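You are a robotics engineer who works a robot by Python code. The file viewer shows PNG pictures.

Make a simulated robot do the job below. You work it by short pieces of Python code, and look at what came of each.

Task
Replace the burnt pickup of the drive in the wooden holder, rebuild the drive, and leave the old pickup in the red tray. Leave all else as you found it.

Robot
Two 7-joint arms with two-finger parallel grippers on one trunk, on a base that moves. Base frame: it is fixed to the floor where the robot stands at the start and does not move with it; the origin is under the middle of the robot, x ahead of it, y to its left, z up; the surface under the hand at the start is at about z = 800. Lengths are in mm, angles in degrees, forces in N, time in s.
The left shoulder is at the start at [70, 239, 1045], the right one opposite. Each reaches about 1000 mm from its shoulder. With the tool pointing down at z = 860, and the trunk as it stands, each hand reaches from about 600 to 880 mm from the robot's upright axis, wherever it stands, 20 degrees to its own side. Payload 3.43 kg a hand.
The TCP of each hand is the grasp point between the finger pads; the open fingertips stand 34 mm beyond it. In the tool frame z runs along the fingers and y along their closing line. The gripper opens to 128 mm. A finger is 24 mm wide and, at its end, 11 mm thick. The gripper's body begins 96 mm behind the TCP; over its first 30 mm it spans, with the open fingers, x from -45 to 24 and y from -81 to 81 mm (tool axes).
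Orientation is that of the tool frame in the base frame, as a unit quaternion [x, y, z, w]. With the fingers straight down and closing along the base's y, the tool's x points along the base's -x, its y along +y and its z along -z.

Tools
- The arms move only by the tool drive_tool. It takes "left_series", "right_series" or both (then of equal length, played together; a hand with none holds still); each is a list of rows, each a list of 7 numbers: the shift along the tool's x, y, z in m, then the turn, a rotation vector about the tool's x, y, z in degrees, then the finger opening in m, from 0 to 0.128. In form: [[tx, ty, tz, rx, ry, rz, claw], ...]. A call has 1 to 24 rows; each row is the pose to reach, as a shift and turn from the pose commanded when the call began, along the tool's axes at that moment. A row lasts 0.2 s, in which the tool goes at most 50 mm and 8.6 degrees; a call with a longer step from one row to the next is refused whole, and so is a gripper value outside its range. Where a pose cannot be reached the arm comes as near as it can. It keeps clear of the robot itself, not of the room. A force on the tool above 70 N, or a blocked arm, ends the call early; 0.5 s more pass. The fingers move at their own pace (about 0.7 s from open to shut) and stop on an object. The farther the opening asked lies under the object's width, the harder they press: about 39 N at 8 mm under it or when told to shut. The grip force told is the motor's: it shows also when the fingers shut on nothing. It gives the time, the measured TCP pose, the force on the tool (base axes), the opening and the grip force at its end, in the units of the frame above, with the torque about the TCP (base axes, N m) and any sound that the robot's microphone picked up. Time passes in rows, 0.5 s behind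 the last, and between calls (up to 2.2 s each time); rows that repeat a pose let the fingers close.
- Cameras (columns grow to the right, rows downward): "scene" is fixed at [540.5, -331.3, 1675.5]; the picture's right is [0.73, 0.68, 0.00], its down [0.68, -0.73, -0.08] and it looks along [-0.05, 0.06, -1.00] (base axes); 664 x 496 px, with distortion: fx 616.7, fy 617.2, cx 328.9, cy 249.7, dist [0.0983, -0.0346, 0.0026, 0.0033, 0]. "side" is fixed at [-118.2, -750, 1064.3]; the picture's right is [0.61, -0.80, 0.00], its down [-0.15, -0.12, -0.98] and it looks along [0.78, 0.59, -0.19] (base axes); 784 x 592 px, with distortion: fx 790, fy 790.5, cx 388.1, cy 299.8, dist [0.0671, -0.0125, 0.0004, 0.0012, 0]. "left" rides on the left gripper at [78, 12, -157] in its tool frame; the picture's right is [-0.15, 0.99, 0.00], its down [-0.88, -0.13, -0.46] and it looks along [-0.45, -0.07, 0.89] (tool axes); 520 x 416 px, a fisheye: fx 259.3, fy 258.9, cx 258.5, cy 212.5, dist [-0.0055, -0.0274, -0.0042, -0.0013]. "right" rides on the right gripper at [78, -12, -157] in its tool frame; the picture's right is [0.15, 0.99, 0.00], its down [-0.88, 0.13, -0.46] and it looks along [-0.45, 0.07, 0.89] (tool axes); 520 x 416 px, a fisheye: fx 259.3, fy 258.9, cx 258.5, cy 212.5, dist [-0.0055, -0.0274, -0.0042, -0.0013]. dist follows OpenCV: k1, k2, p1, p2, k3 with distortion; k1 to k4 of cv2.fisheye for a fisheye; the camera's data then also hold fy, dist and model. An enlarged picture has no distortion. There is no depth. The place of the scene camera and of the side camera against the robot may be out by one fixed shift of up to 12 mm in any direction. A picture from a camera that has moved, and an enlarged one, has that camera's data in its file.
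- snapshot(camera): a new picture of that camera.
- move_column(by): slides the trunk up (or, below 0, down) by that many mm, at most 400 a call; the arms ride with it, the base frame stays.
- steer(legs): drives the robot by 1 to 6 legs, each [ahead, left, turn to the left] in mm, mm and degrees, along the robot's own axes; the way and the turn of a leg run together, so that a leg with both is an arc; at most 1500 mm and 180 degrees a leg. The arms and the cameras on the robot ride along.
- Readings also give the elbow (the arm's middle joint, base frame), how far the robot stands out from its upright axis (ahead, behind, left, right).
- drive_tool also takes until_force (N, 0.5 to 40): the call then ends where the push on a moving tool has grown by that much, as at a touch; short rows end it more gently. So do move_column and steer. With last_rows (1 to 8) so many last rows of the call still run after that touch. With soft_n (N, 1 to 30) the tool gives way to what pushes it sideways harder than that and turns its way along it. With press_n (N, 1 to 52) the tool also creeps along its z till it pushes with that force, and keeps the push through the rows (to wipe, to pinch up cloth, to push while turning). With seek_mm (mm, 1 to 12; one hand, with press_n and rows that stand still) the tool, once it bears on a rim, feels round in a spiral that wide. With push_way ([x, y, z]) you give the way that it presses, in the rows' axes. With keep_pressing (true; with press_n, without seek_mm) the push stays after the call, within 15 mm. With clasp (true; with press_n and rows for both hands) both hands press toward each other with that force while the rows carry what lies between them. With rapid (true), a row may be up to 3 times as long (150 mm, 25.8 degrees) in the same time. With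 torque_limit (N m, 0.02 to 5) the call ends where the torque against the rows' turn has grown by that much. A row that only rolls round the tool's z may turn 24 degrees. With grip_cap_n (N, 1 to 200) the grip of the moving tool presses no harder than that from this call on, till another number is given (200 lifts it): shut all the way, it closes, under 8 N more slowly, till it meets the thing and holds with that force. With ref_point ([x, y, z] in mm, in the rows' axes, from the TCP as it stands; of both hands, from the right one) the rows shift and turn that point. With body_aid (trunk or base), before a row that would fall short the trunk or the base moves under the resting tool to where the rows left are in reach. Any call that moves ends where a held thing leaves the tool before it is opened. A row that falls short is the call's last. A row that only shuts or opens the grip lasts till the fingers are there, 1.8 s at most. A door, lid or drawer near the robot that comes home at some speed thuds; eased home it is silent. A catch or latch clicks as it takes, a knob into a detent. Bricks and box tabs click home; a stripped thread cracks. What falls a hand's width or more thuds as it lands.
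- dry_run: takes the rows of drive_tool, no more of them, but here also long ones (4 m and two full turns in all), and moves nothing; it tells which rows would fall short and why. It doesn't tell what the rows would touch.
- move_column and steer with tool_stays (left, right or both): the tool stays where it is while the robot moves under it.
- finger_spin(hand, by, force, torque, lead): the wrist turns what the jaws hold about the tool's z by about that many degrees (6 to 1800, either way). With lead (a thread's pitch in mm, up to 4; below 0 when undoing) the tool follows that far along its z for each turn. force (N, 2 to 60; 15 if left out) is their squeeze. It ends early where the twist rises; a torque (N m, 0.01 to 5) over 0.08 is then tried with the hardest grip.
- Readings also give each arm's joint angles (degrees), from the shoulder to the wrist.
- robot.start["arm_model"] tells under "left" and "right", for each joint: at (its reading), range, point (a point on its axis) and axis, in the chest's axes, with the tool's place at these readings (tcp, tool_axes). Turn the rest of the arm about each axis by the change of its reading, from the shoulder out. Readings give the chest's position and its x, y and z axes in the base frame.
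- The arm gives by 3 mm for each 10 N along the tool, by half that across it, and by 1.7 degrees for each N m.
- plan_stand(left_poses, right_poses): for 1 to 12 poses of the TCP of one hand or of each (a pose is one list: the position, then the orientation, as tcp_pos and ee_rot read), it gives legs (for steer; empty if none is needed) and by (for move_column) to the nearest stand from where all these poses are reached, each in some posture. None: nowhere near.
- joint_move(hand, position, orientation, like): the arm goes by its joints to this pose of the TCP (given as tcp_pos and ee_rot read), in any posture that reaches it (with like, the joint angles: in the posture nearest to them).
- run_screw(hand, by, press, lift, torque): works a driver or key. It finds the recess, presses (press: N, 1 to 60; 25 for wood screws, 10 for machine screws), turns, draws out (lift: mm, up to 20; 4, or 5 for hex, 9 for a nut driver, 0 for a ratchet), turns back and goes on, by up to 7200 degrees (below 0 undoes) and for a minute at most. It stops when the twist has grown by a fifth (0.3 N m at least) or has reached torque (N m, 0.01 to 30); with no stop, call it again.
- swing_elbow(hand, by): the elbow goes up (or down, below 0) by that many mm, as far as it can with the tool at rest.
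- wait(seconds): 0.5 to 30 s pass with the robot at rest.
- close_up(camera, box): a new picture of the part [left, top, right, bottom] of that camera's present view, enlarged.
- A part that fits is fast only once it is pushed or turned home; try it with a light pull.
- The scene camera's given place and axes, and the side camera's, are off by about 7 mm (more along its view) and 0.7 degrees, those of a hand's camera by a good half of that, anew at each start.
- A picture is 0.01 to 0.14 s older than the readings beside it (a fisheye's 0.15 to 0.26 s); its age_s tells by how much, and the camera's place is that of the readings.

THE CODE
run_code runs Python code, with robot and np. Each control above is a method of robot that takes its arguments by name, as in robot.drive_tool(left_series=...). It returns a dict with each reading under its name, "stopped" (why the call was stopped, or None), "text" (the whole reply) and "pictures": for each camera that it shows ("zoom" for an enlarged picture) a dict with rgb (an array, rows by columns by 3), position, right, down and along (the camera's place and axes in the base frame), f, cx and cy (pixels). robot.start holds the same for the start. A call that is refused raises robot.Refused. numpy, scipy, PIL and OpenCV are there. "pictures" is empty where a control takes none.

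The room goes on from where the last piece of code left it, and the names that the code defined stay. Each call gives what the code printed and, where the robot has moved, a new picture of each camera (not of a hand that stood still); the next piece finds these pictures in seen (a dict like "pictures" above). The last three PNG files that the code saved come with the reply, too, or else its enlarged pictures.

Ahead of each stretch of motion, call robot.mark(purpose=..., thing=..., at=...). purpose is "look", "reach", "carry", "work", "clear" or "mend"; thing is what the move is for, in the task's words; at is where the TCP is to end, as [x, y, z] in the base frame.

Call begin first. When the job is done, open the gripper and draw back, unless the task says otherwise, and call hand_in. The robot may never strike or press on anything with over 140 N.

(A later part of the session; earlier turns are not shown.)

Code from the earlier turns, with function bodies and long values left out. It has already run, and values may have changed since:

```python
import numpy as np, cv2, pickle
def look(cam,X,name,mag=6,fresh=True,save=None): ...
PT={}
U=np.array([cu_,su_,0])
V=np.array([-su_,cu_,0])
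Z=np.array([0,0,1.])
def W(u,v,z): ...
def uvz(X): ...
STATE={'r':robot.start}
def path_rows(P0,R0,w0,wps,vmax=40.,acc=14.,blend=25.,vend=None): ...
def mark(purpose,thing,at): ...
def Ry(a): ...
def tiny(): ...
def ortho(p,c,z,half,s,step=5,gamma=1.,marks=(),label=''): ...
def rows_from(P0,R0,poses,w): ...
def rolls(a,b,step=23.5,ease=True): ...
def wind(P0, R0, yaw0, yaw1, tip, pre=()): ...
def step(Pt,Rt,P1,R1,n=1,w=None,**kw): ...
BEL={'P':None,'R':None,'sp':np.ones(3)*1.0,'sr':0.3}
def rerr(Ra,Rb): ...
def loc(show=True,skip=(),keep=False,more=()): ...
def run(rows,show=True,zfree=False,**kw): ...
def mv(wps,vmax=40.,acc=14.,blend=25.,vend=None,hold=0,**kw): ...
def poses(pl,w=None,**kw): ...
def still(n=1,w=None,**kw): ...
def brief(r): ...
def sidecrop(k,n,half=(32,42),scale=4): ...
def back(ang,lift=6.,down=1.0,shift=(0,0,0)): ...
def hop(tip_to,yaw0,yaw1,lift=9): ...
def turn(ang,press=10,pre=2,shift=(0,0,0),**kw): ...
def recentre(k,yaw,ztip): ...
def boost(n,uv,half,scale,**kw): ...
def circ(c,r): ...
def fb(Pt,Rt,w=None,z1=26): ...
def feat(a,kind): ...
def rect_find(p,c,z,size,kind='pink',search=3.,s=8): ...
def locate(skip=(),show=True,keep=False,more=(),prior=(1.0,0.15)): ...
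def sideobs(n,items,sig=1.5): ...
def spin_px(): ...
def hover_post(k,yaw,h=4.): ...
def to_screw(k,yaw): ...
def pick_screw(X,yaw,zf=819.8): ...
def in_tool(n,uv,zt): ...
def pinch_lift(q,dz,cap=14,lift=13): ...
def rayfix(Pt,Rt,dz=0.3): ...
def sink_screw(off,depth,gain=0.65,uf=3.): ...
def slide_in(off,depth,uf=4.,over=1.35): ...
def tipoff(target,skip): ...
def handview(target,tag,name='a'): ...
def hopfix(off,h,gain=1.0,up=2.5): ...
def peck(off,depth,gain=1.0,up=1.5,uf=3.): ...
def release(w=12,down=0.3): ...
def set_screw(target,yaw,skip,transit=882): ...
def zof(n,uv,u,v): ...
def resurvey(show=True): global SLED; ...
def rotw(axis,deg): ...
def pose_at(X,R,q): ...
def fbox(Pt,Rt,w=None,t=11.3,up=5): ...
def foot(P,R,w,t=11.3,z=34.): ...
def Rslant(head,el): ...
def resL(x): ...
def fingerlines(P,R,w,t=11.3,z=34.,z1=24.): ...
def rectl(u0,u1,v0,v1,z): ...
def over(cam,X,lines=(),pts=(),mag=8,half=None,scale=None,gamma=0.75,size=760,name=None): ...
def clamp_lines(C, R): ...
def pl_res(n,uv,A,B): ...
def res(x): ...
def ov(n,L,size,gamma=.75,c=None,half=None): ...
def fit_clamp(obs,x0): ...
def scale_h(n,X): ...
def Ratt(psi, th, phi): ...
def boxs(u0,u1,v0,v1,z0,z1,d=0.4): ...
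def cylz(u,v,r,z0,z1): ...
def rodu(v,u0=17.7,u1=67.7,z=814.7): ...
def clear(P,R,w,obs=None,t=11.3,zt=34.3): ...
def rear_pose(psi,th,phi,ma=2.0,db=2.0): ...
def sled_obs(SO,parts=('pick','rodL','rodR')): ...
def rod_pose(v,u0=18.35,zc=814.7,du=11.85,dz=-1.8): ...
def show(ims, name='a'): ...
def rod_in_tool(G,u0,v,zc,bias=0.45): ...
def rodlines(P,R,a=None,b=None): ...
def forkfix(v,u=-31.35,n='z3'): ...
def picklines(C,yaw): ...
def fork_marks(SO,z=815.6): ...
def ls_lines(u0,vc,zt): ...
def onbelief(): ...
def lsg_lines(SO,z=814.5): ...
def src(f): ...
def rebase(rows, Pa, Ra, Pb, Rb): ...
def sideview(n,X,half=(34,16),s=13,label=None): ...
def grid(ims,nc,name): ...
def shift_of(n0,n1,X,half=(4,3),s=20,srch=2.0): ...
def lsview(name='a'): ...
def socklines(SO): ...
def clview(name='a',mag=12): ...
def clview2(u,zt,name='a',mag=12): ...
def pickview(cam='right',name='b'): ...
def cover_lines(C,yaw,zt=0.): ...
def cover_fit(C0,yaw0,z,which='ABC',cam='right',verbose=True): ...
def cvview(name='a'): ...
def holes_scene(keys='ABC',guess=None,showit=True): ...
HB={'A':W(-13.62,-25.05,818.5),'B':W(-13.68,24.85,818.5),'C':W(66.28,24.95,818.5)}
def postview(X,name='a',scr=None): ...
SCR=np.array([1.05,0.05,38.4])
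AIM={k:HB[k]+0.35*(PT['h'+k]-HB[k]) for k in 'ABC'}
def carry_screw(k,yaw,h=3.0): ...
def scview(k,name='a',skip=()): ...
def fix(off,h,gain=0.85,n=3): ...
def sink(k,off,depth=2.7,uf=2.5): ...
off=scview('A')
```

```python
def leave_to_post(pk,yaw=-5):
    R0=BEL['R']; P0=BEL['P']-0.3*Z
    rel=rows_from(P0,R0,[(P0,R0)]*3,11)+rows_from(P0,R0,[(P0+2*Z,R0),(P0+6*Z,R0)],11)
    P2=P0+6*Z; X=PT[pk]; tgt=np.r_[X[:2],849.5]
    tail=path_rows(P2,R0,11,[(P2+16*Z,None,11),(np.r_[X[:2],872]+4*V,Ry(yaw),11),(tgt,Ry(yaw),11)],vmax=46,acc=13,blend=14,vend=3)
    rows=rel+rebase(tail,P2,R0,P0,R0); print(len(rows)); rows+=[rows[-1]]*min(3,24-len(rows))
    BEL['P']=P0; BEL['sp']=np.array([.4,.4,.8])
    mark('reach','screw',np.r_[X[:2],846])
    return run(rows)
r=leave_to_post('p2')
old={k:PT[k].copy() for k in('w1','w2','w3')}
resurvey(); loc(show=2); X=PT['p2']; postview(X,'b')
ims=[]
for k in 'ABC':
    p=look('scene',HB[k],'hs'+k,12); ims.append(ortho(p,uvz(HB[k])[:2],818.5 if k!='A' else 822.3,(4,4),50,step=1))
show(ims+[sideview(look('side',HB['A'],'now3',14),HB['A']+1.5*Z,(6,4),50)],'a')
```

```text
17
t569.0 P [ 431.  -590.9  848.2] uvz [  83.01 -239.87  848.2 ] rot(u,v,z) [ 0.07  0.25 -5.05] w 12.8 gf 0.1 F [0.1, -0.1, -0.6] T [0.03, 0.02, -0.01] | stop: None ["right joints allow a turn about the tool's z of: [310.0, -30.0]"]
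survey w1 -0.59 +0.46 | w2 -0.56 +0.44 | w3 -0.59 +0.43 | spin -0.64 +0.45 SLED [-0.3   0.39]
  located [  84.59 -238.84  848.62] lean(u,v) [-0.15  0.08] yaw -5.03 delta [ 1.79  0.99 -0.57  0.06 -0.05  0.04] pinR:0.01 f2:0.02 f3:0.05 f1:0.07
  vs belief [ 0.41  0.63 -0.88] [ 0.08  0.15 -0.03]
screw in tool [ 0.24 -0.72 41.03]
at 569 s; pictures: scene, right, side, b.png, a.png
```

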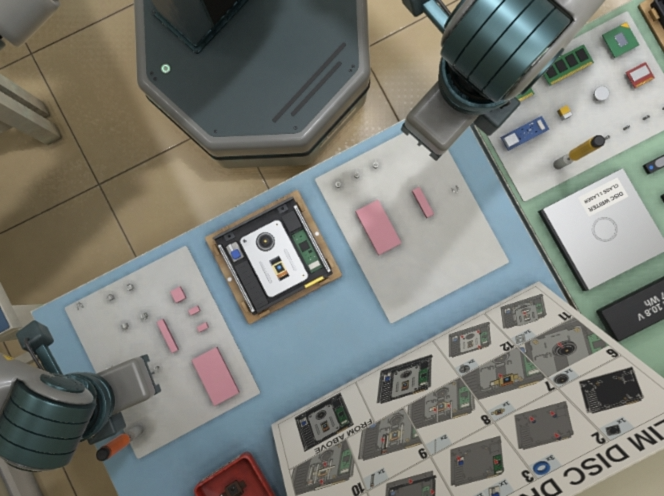

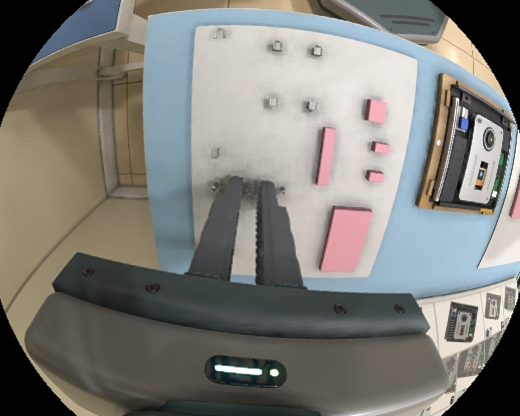

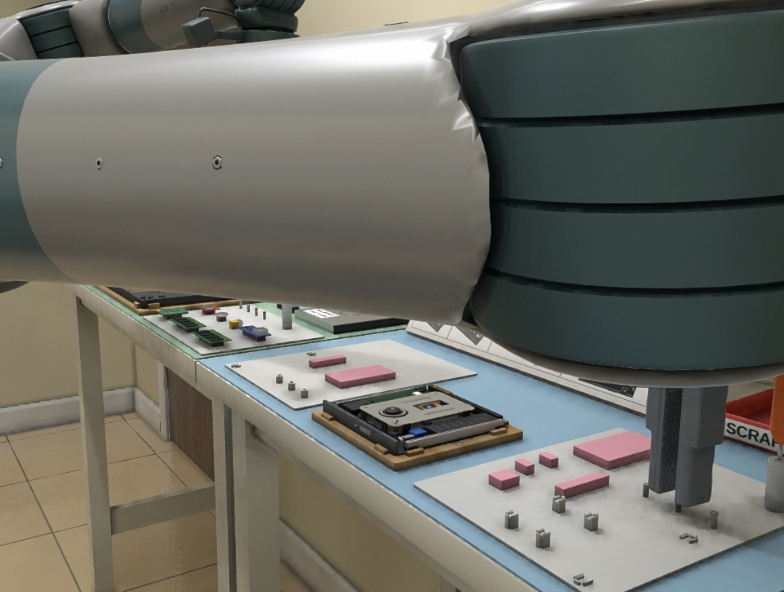

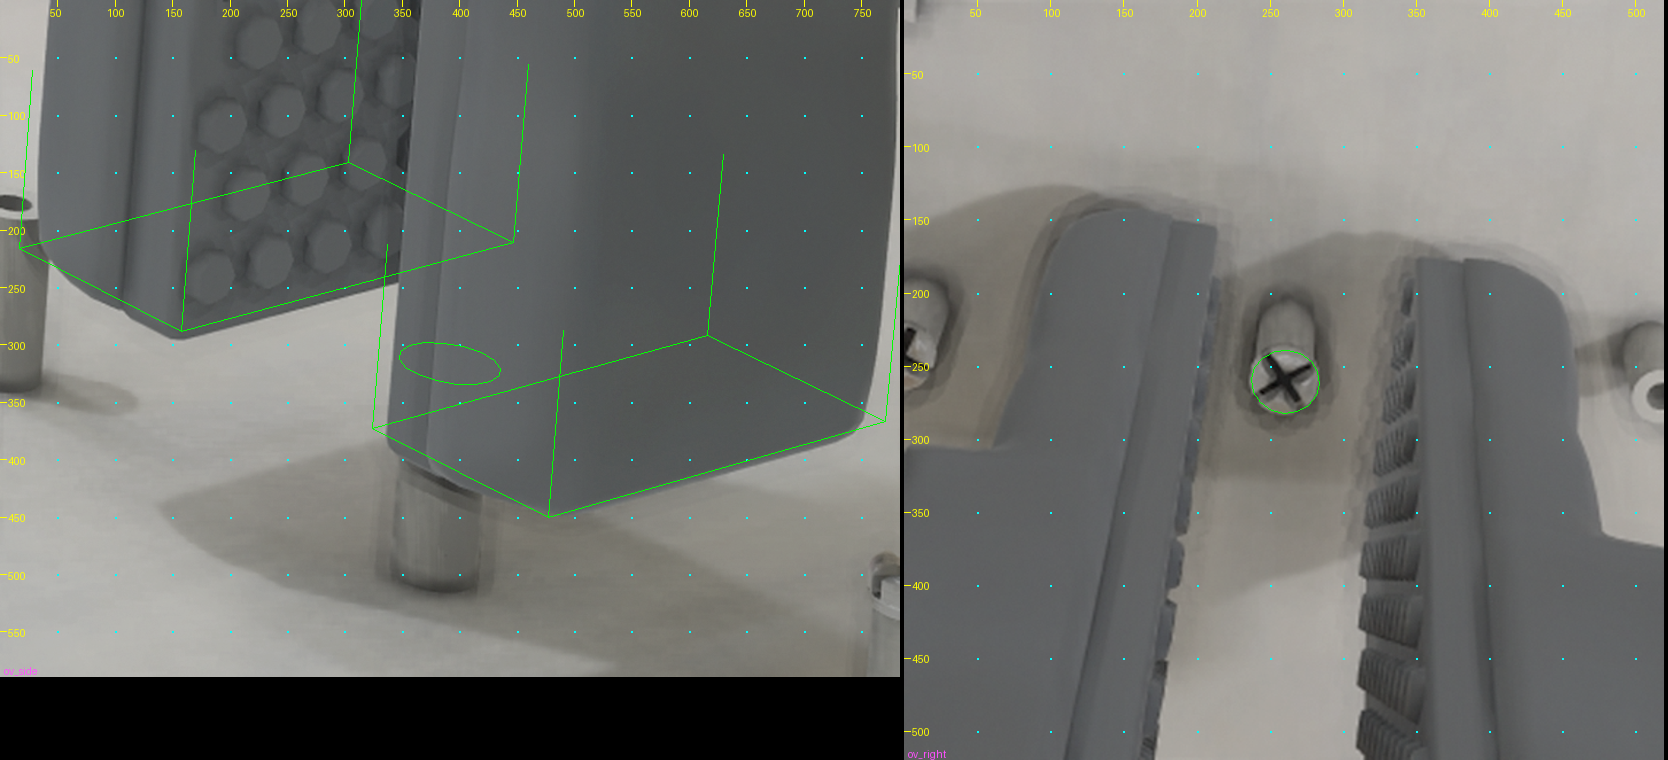

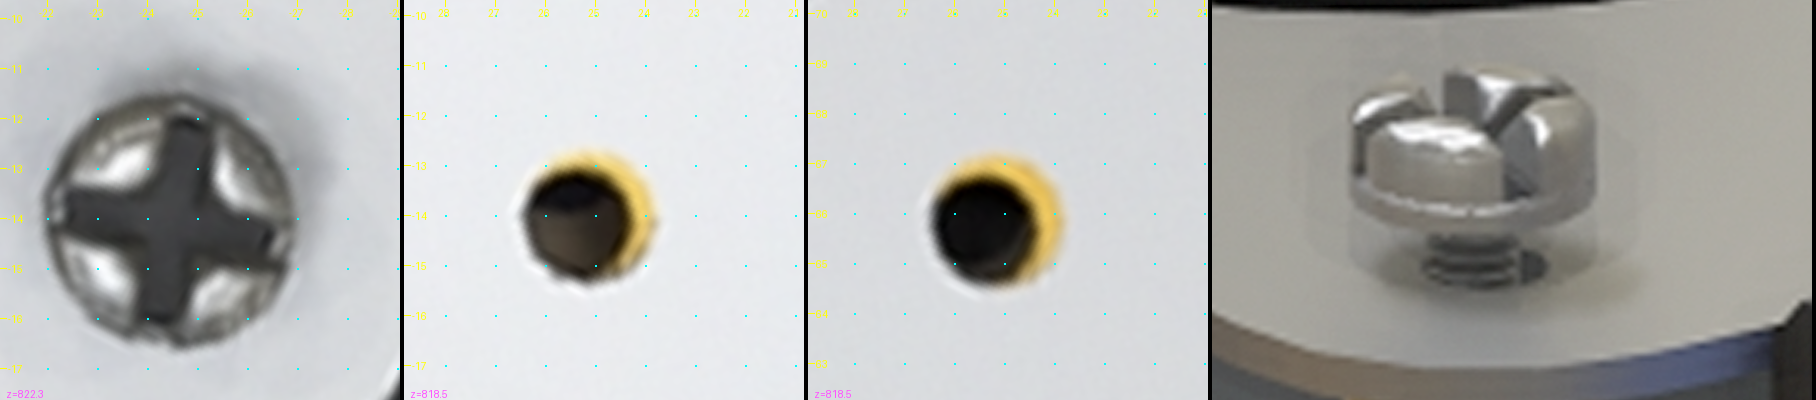

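```python
print(r['right_elbow'],r['right_joint angles'])
HB.update(A=W(-14.2,-24.58,818.5),B=W(-14.26,25.33,818.5),C=W(65.72,25.42,818.5))
PT['hB'],PT['hC']=W(-14.03,25.15,818.5),W(65.86,25.15,818.5)
AIM={k:HB[k]+0.35*(PT['h'+k]-HB[k]) for k in 'ABC'}
def down_on_post(X,zt=38.45,gy=0.9):
    R0=BEL['R']; P0=BEL['P']; q=R0.T@(X-4*Z-P0); P1=P0+R0@np.array([0,gy*q[1],q[2]-zt])
    return poses([(P1+(P0[2]-P1[2])*0.5*Z,R0),(P1,R0),(P1,R0),(P1,R0)],w=11)
r=down_on_post(X); loc(); postview(X)
```

```text
[102.3, -669.4, 1054.2] [0.4, 90.8, 5.8, 108.9, -87.2, 95.5, -135.7]
t570.6 P [ 432.1 -592.   845.8] uvz [  84.42 -240.53  845.8 ] rot(u,v,z) [ 0.07  0.25 -5.05] w 11.7 gf 0.2 F [0.4, 0.1, 0.5] T [-0.03, 0.0, 0.0] | stop: None ["right joints allow a turn about the tool's z of: [300.0, -30.0]"]
  located [  84.2  -239.54  846.04] lean(u,v) [-0.25  0.1 ] yaw -4.97 delta [ 0.64  0.38 -0.61 -0.08 -0.09 -0.06] pinR:0.02 f2:0.03 f3:0.16 f1:0.10
  vs belief [-0.33 -0.06  0.  ] [0.02 0.09 0.06]
screw in tool [-0.15  0.01 38.45]
at 571 s; pictures: scene, side, a.png
```

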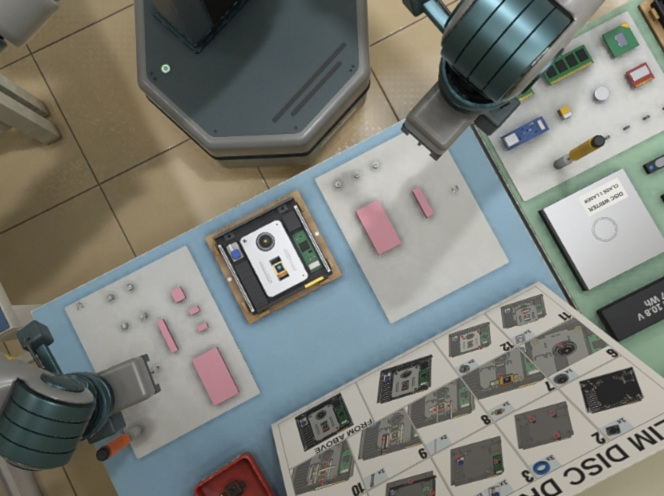

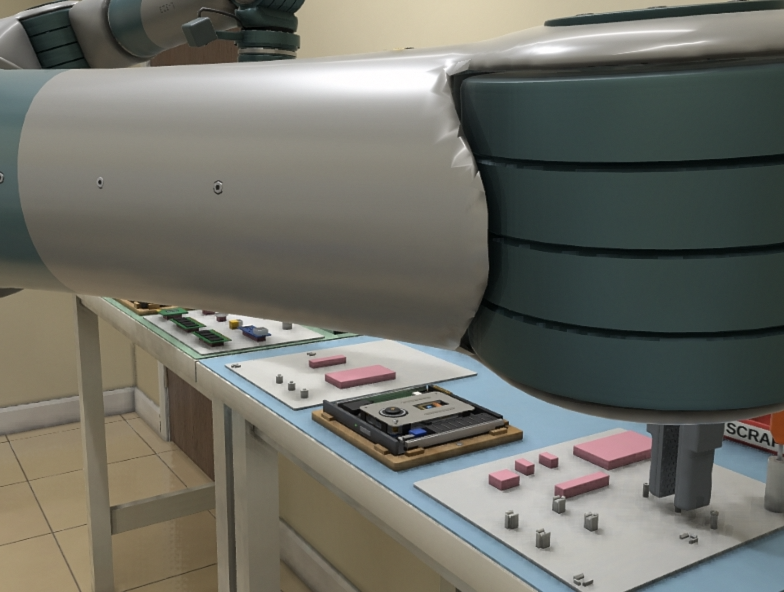

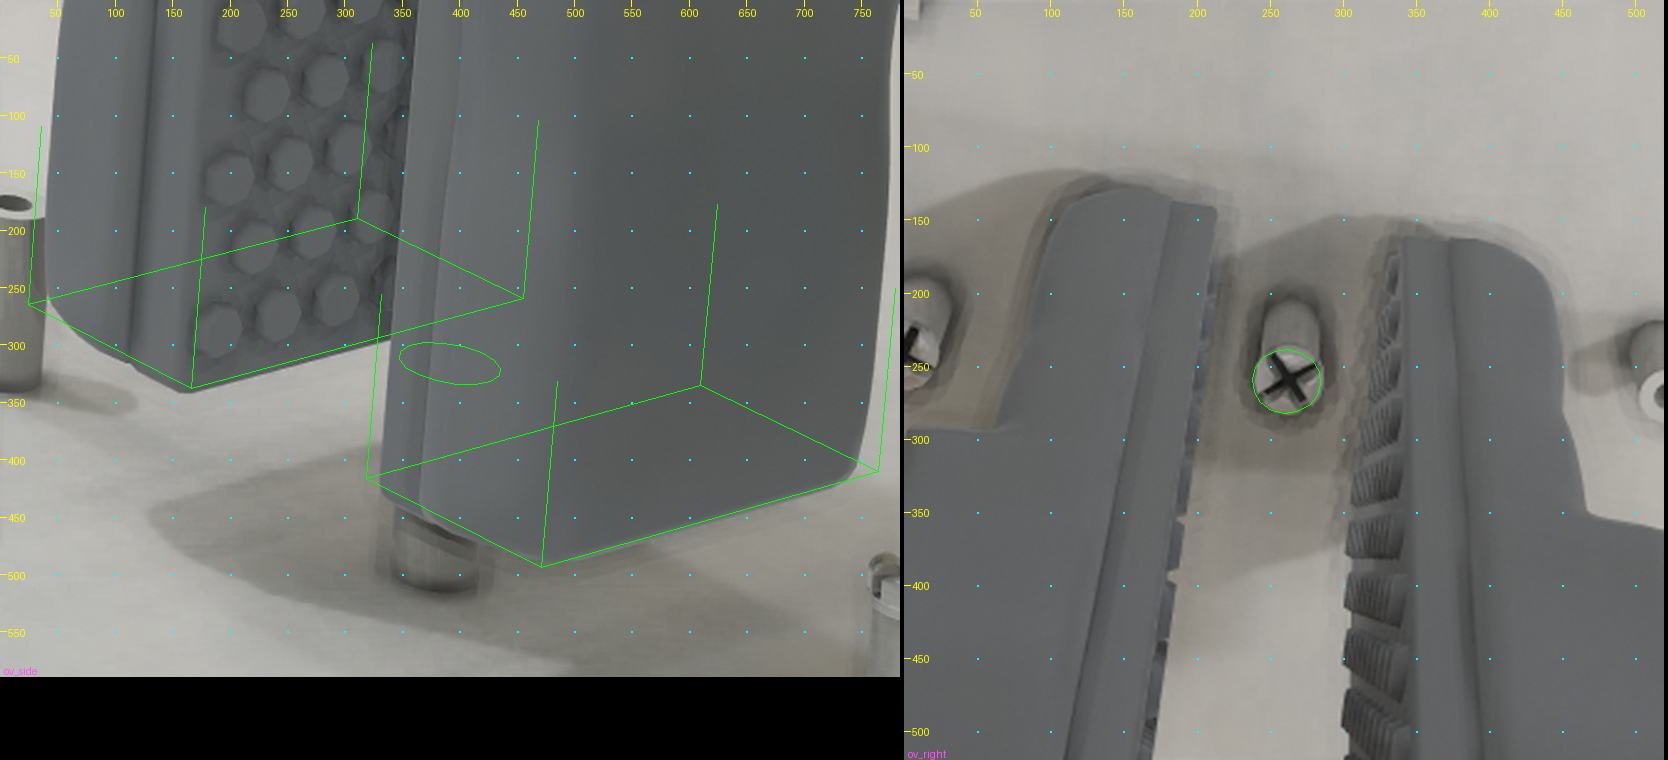

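```python
def pinch(X):
    global SCR
    r=still(5,0,grip_cap_n=14)
    assert 3.8<r['right_grip_width']<5
    P,Rt=loc(); q=Rt.T@(X-4*Z-P); print('screw in tool',q); SCR=np.array([q[0],0.05,q[2]]); return q
pinch(X)
def carry_screw(k,yaw,h=2.6,comp=(0,0)):
    P0,R0=BEL['P'],BEL['R']; R1=Ry(yaw); tg=AIM[k]+h*Z-R1@SCR+comp[0]*U+comp[1]*V
    up=rows_from(P0,R0,[(P0+d*Z,R0) for d in (1.2,3.2,6.5)],0); P2=P0+6.5*Z
    tail=path_rows(P2,R0,0,[(np.r_[P2[:2],878],None,0),(np.r_[tg[:2],878],R1,0),(tg,R1,0)],vmax=44,acc=12,blend=14,vend=2.5)
    rows=up+rebase(tail,P2,R0,P0,R0); rows+=[rows[-1]]*min(3,24-len(rows)); print(len(rows))
    mark('carry','screw',AIM[k]-2.3*Z-R1@SCR)
    return run(rows)
postview(X,'b')
r=carry_screw('B',56,comp=(0.2,1.3))
off=scview('B')
```

```text
t572.0 P [ 431.2 -589.9  847.8] uvz [  82.86 -238.86  847.8 ] rot(u,v,z) [-0.02  0.11 -5.05] w 4.0 gf 15.8 F [-0.4, -0.6, 3.3] T [-0.02, 0.03, 0.01] | stop: None ["right joints allow a turn about the tool's z of: [300.0, -30.0]"]
  located [  83.82 -239.39  846.25] lean(u,v) [-0.24  0.09] yaw -4.92 delta [ 1.17  1.61 -0.04 -0.11  0.04 -0.18] pinR:0.05 f2:0.08 f3:0.04 f1:0.07
  vs belief [-0.38  0.15  0.21] [-0.01 -0.    0.05]
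screw in tool [-0.53 -0.1  38.66]
screw in tool [-0.53 -0.1  38.66]
19
t576.6 P [ 431.1 -307.   859.2] uvz [-14.6   26.72 859.2 ] rot(u,v,z) [-0.29 -0.41 55.66] w 4.0 gf 15.5 F [0.4, 0.2, 0.4] T [0.03, 0.02, 0.04] | stop: None ["right joints allow a turn about the tool's z of: [330.0, -20.0]"]
  located [-14.9   25.67 859.08] lean(u,v) [ 0.33 -0.16] yaw 55.85 delta [ 1.73 -0.57 -1.16 -0.03 -0.06 -0.02] pinR:0.04 spin:0.09 f2:0.11 f1:0.03
  vs belief [-0.67 -0.43 -0.68] [-0.16 -0.33 -0.15]
tip off [-0.24  0.76  1.92]  in tool axes [-0.5   0.62 -1.93]
at 577 s; pictures: scene, right, side, b.png, a.png
```

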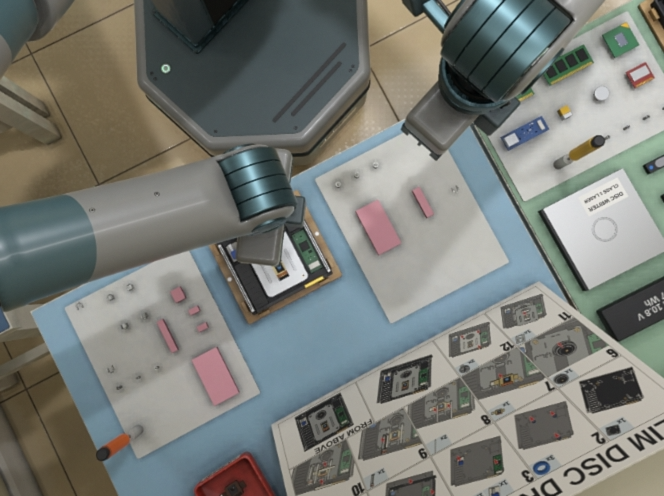

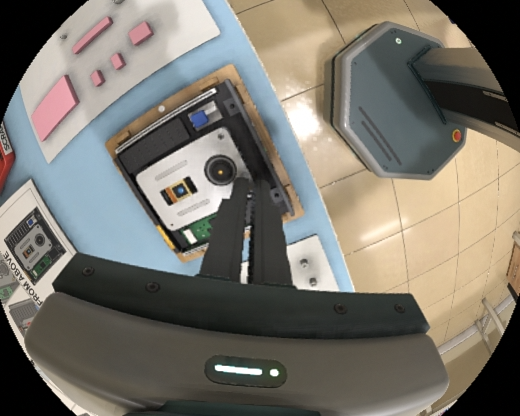

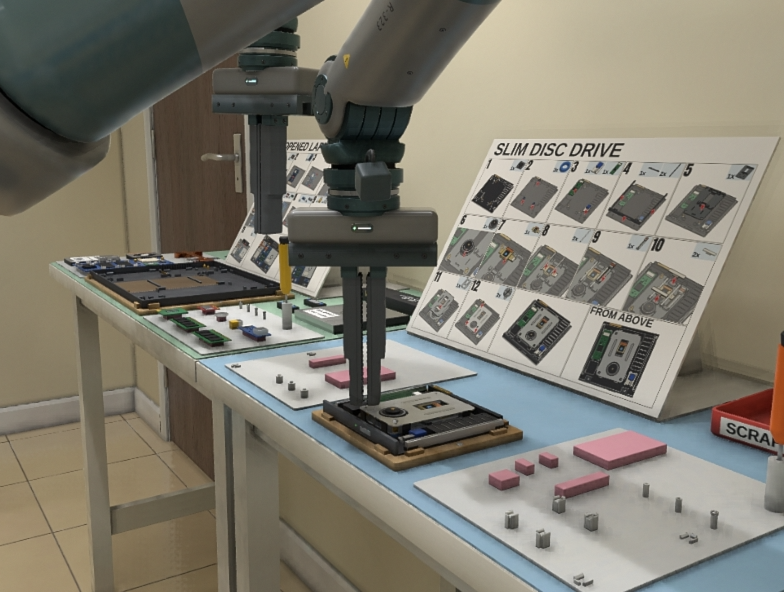

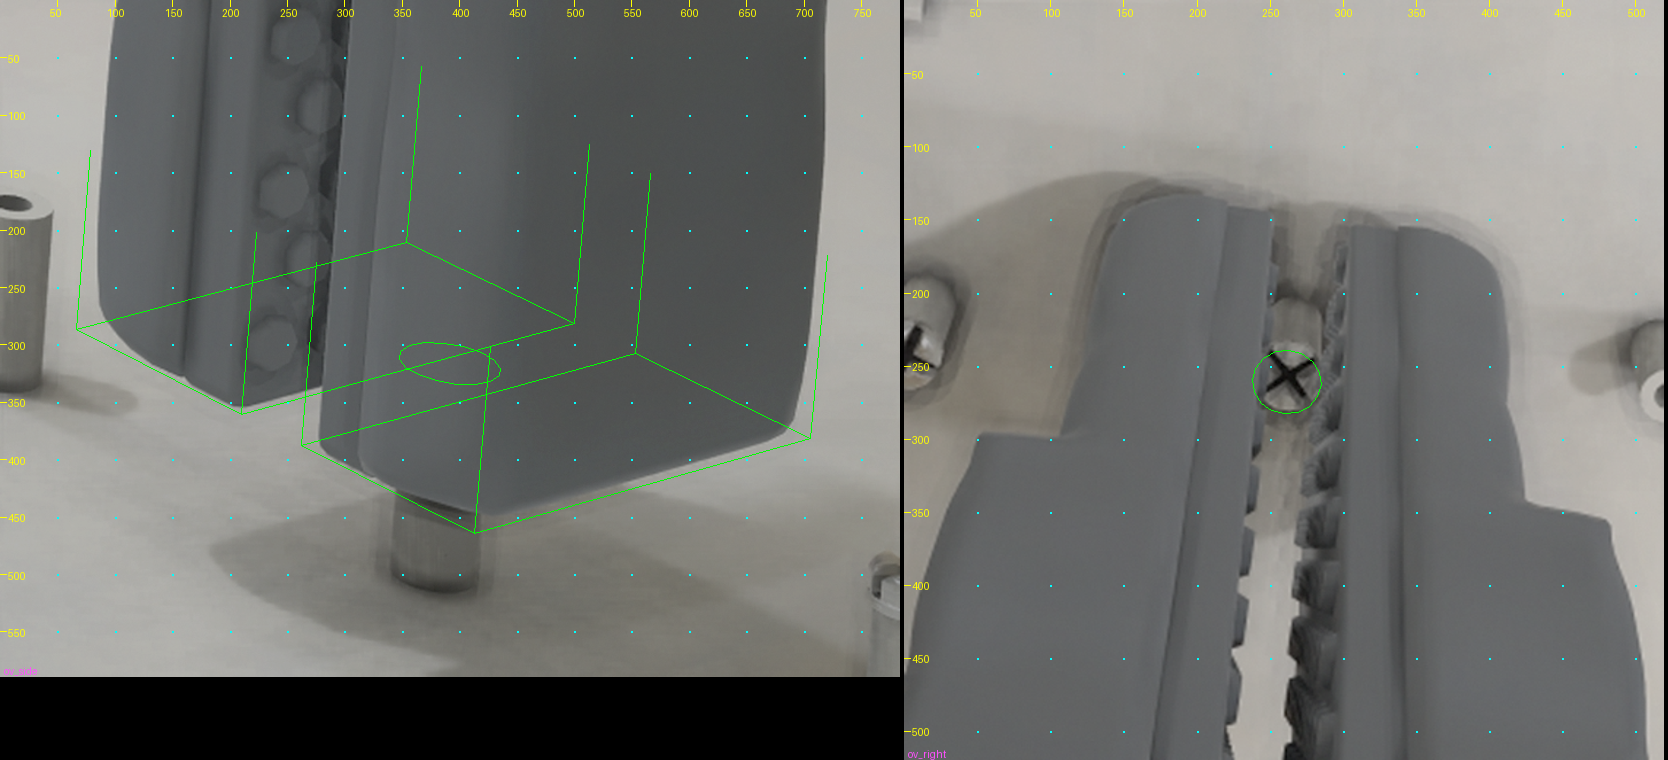

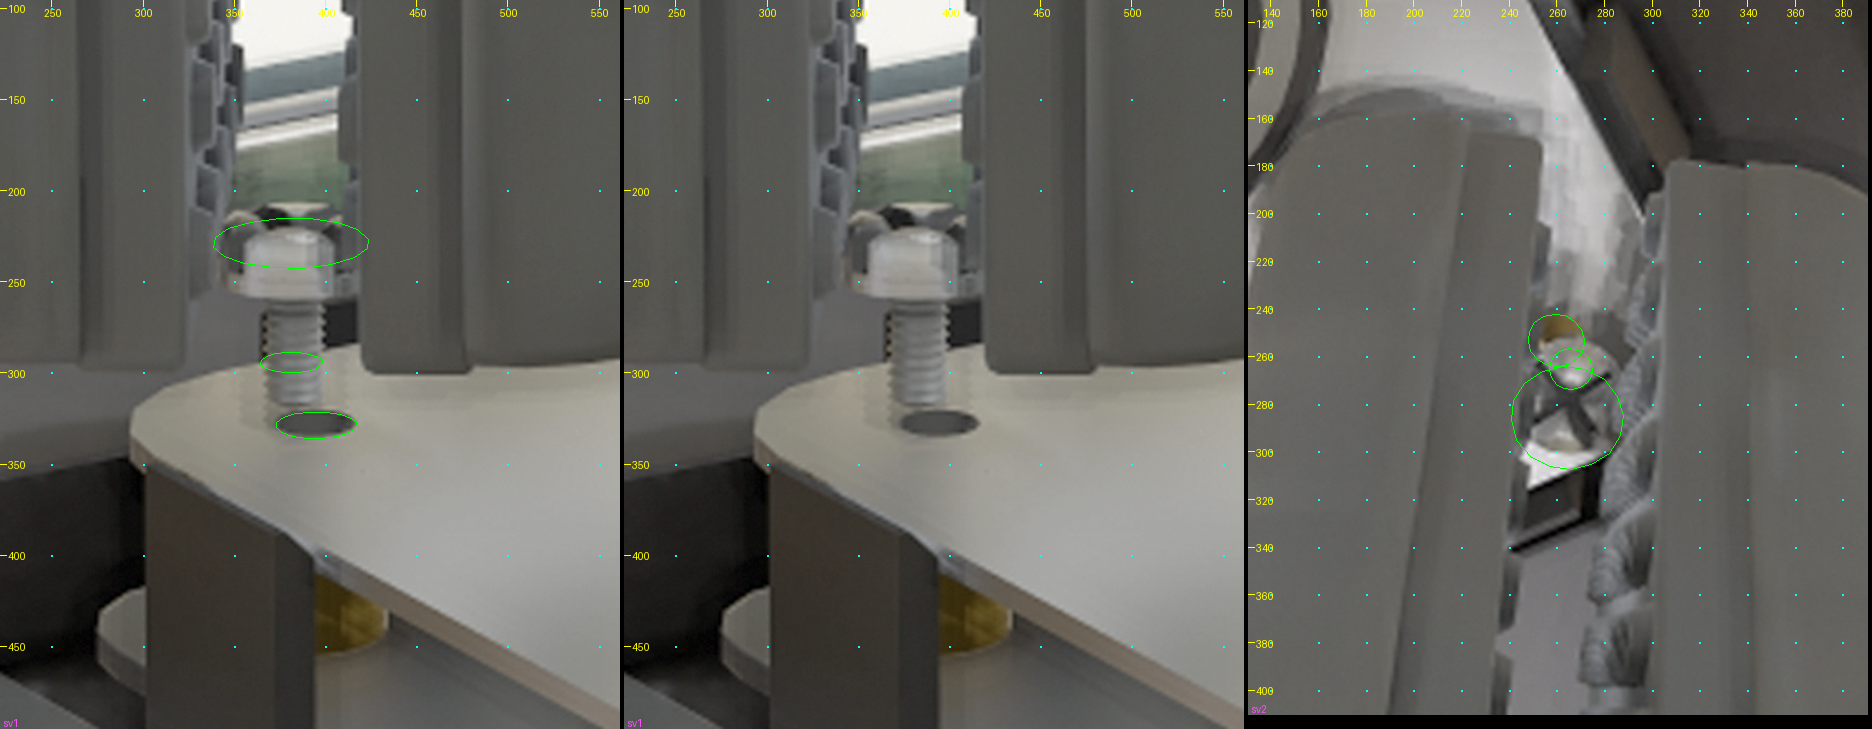

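```python
SCR=np.array([0.05,-0.05,39.5])
off=uvz(BEL['P']+BEL['R']@SCR)-uvz(AIM['B']); print(off)
r=fix(off,0.4,gain=1.0)
off=scview('B')
```

```text
[-0.48  0.22  1.08]
t577.6 P [ 431.1 -308.3  858.8] uvz [-14.15  25.5  858.8 ] rot(u,v,z) [-0.29 -0.41 55.66] w 4.0 gf 16.1 F [0.4, -0.7, -1.0] T [-0.01, -0.02, 0.01] | stop: None ["right joints allow a turn about the tool's z of: [330.0, -20.0]"]
  located [-13.45  25.94 858.75] lean(u,v) [ 0.46 -0.15] yaw 55.92 delta [ 1.28 -1.46 -0.21  0.09 -0.06 -0.14] pinR:0.07 spin:0.14 f2:0.09 f1:0.01
  vs belief [0.97 0.49 0.35] [ 0.01 -0.13  0.08]
tip off [1.06 0.5  0.75]  in tool axes [-1.01 -0.61 -0.74]
at 578 s; pictures: scene, side, a.png
```

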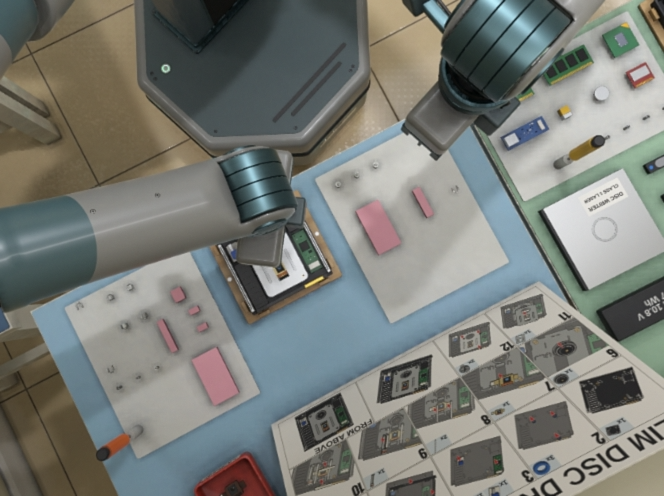

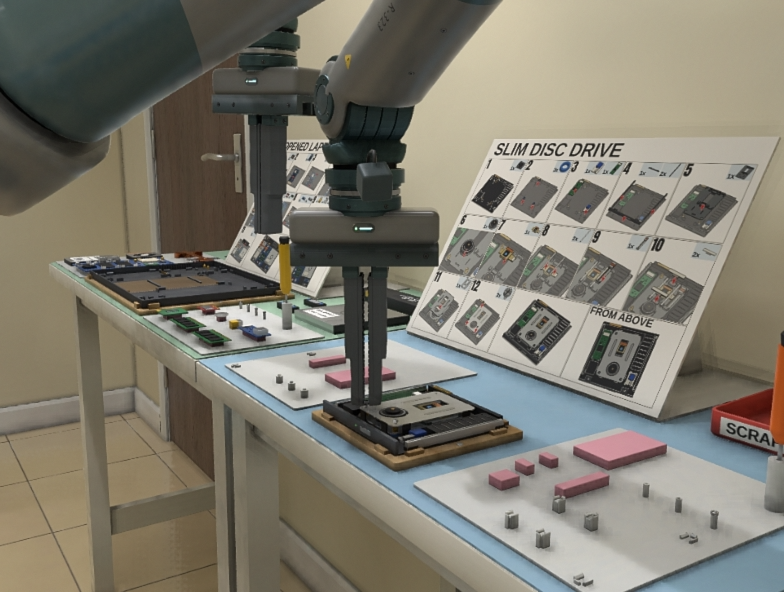

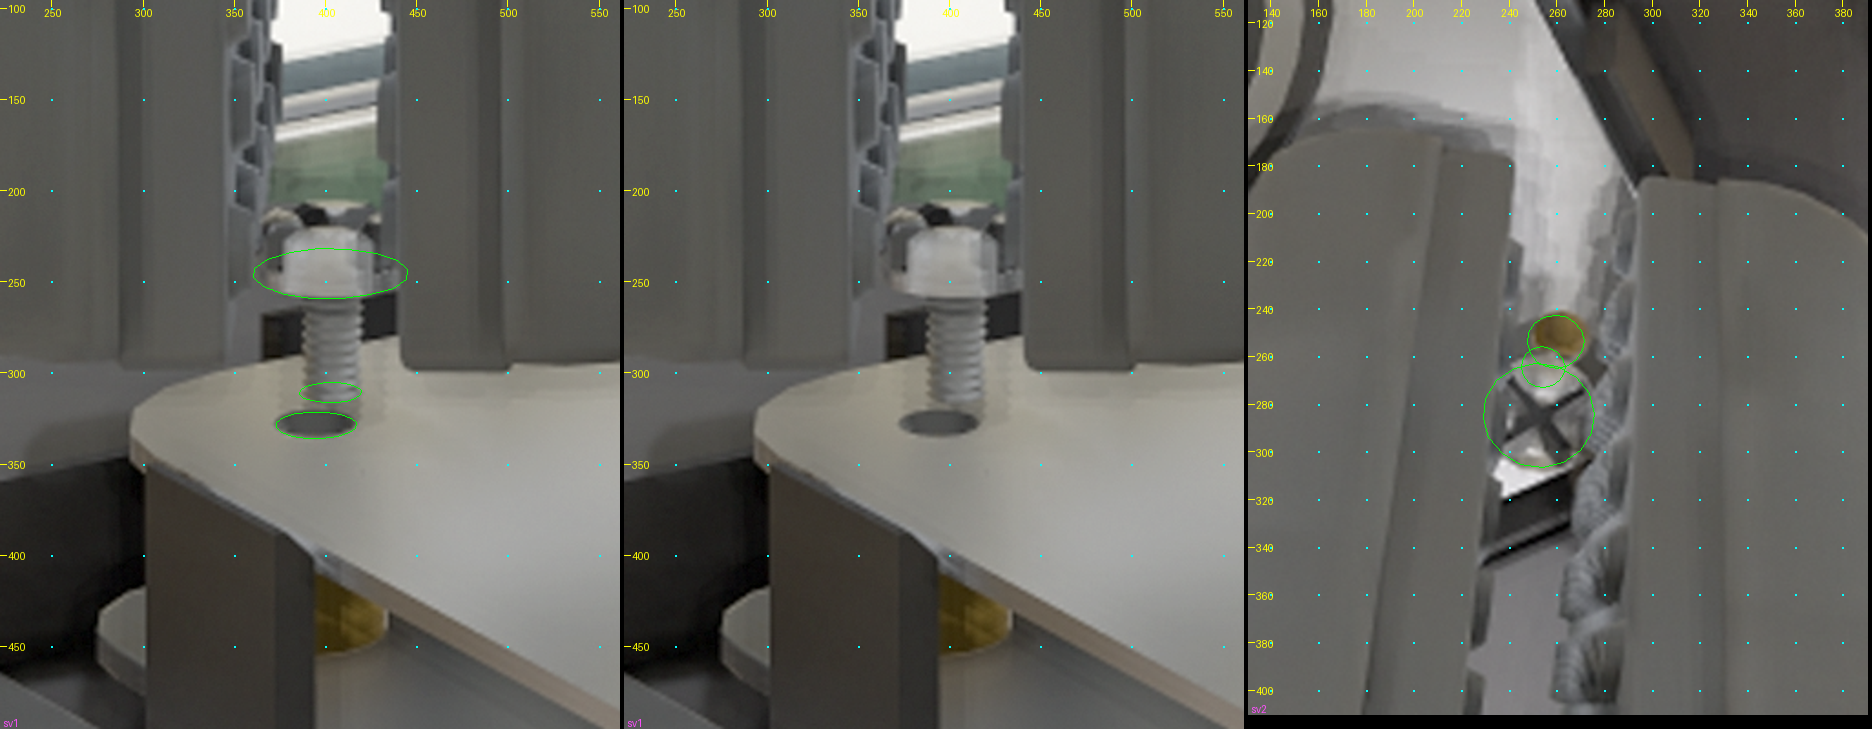

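```python
r=fix(off,0.5,gain=0.75)
off=scview('B')
```

```text
t578.7 P [ 431.5 -307.7  859.2] uvz [-13.98  26.2  859.2 ] rot(u,v,z) [-0.29 -0.41 55.66] w 4.0 gf 16.0 F [0.2, 0.8, 0.0] T [0.0, 0.02, 0.0] | stop: None ["right joints allow a turn about the tool's z of: [330.0, -20.0]"]
  located [-13.72  25.14 858.78] lean(u,v) [ 0.51 -0.19] yaw 55.90 delta [ 0.35  0.2  -0.47  0.08  0.01 -0.13] pinR:0.06 spin:0.19 f2:0.08 f1:0.08
  vs belief [ 0.52 -0.42  0.29] [-0.04 -0.05 -0.02]
tip off [ 0.82 -0.32  0.79]  in tool axes [-0.2  -0.87 -0.78]
at 579 s; pictures: scene, side, a.png
```

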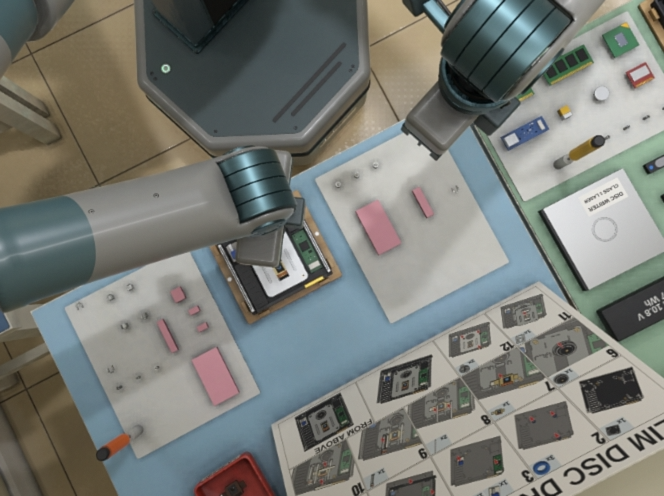

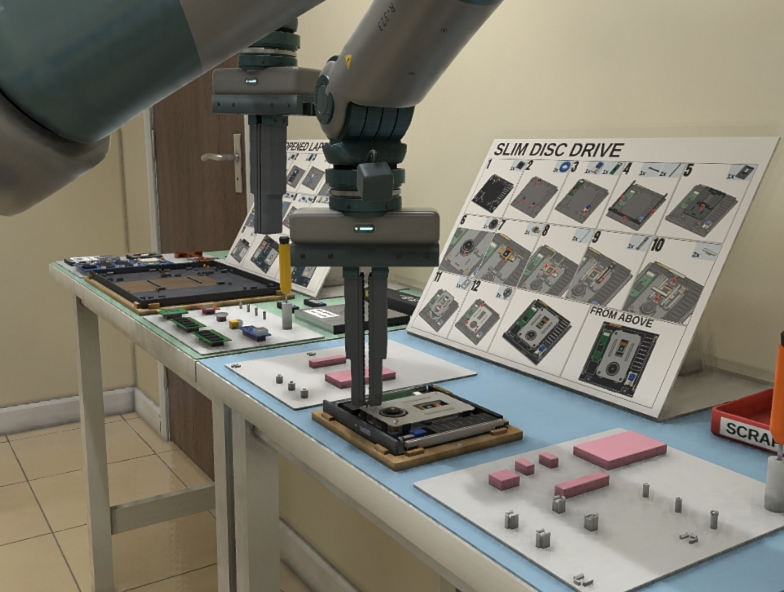

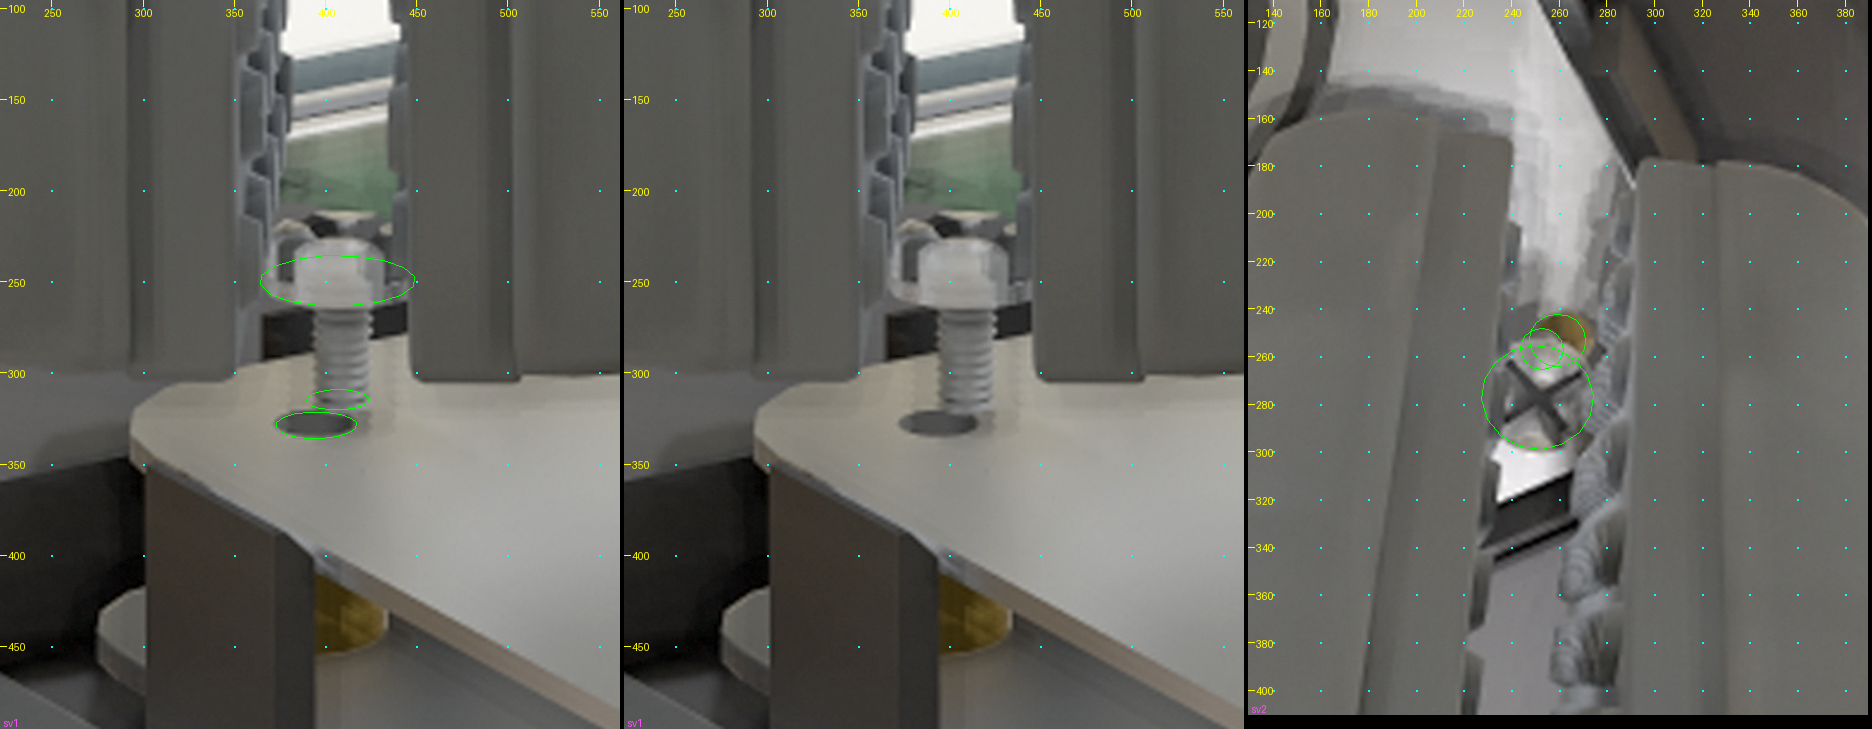

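```python
SCR=np.array([0.05,-0.17,39.6])
off=uvz(BEL['P']+BEL['R']@SCR)-uvz(AIM['B']); print(off, STATE['r']['right_elbow'])
r=fix(off,0.5,gain=0.9)
off=scview('B'); print(r['right_elbow'])
```

```text
[ 0.92 -0.39  0.69] [262.3, -561.1, 1248.9]
t579.8 P [ 429.  -308.5  857.9] uvz [-16.05  24.59 857.9 ] rot(u,v,z) [-0.29 -0.41 55.66] w 4.0 gf 15.9 F [0.1, 0.5, -0.6] T [0.03, -0.01, 0.01] | stop: None ["right joints allow a turn about the tool's z of: [330.0, -20.0]"]
  located [-15.16  25.03 858.4 ] lean(u,v) [ 0.48 -0.19] yaw 55.80 delta [ 1.07 -0.66 -1.08  0.08  0.03  0.04] pinR:0.08 spin:0.13 f2:0.04 f1:0.02
  vs belief [-0.6  -0.46 -0.2 ] [-0.    0.03 -0.1 ]
tip off [-0.54 -0.51  0.3 ]  in tool axes [ 0.72  0.16 -0.31]
[262.3, -561.1, 1248.9]
at 580 s; pictures: scene, side, a.png
```

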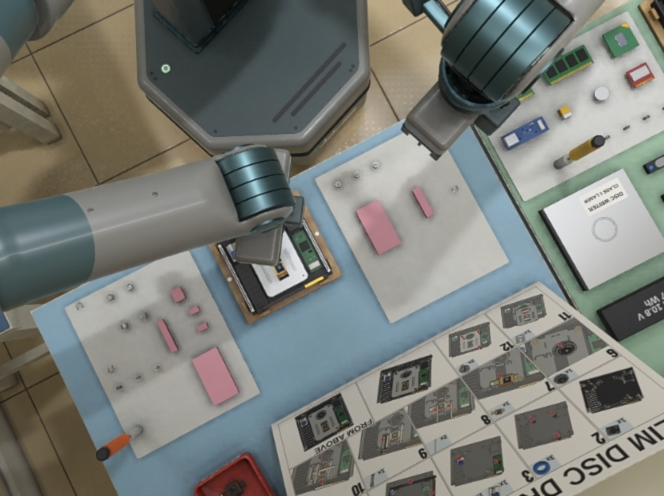

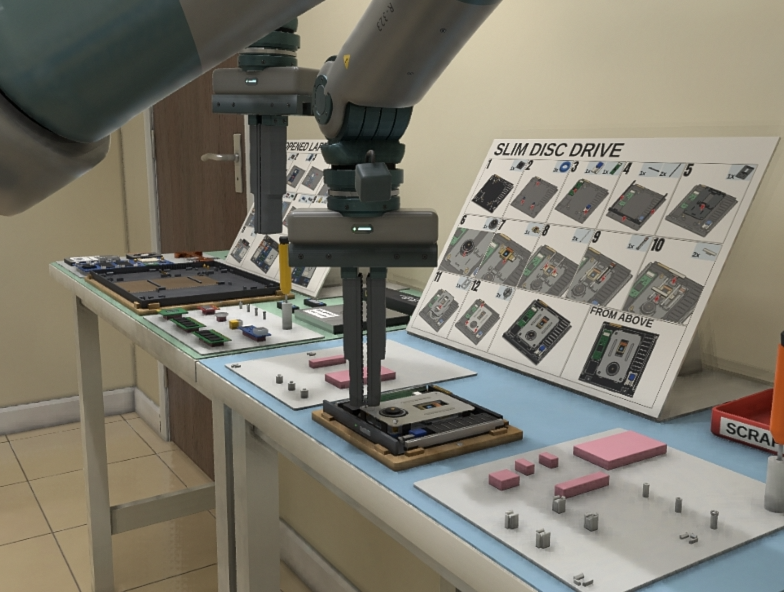

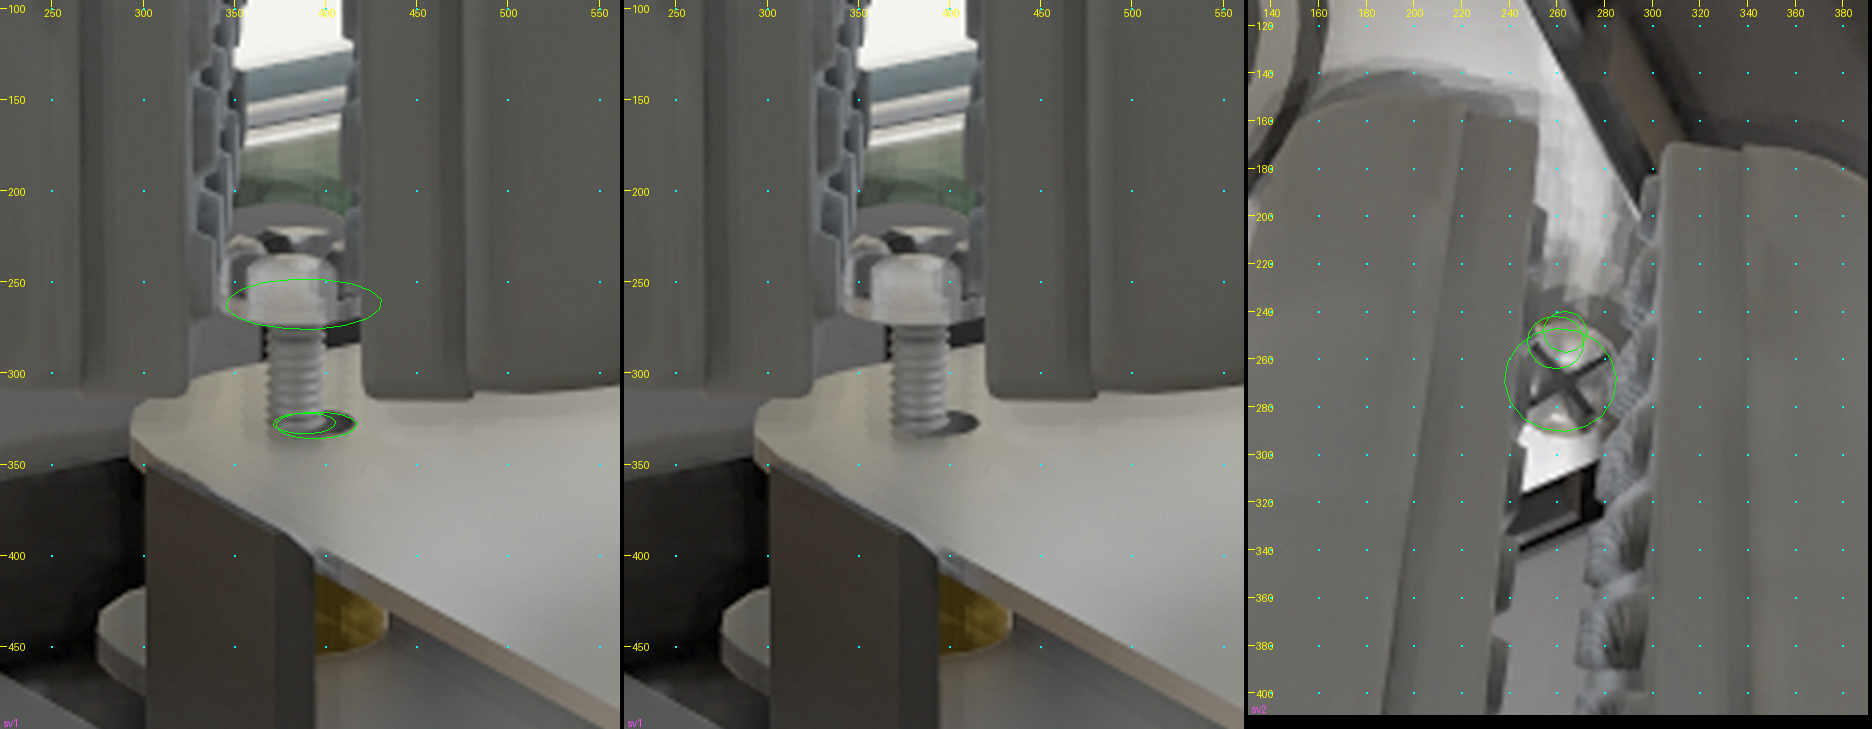

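```python
SCR=np.array([0.05,-0.05,39.55])
def dip(d,dz):
    R0=BEL['R']; P1=BEL['P']+d[0]*U+d[1]*V
    return poses([(P1,R0),(P1-0.4*dz*Z,R0),(P1-dz*Z,R0),(P1-dz*Z,R0),(P1-dz*Z,R0)])
r=dip((0.65,0.18),0.85); print(r['right_mean force'])
off=scview('B')
```

```text
t580.9 P [ 431.  -307.7  858.9] uvz [-14.45  26.03 858.9 ] rot(u,v,z) [-0.29 -0.41 55.66] w 4.0 gf 15.8 F [-0.1, -0.1, 0.3] T [0.01, -0.02, 0.0] | stop: None ["right joints allow a turn about the tool's z of: [330.0, -20.0]"]
[0.21, 0.37, -0.36]
  located [-14.36  25.87 857.95] lean(u,v) [ 0.5  -0.19] yaw 55.85 delta [ 0.45  0.15 -0.78  0.1  -0.02  0.01] pinR:0.10 spin:0.21 f2:0.20 f1:0.07
  vs belief [0.15 0.66 0.4 ] [ 0.01 -0.02  0.04]
tip off [ 0.18  0.4  -0.1 ]  in tool axes [-0.43  0.08  0.1 ]
at 581 s; pictures: scene, side, a.png
```

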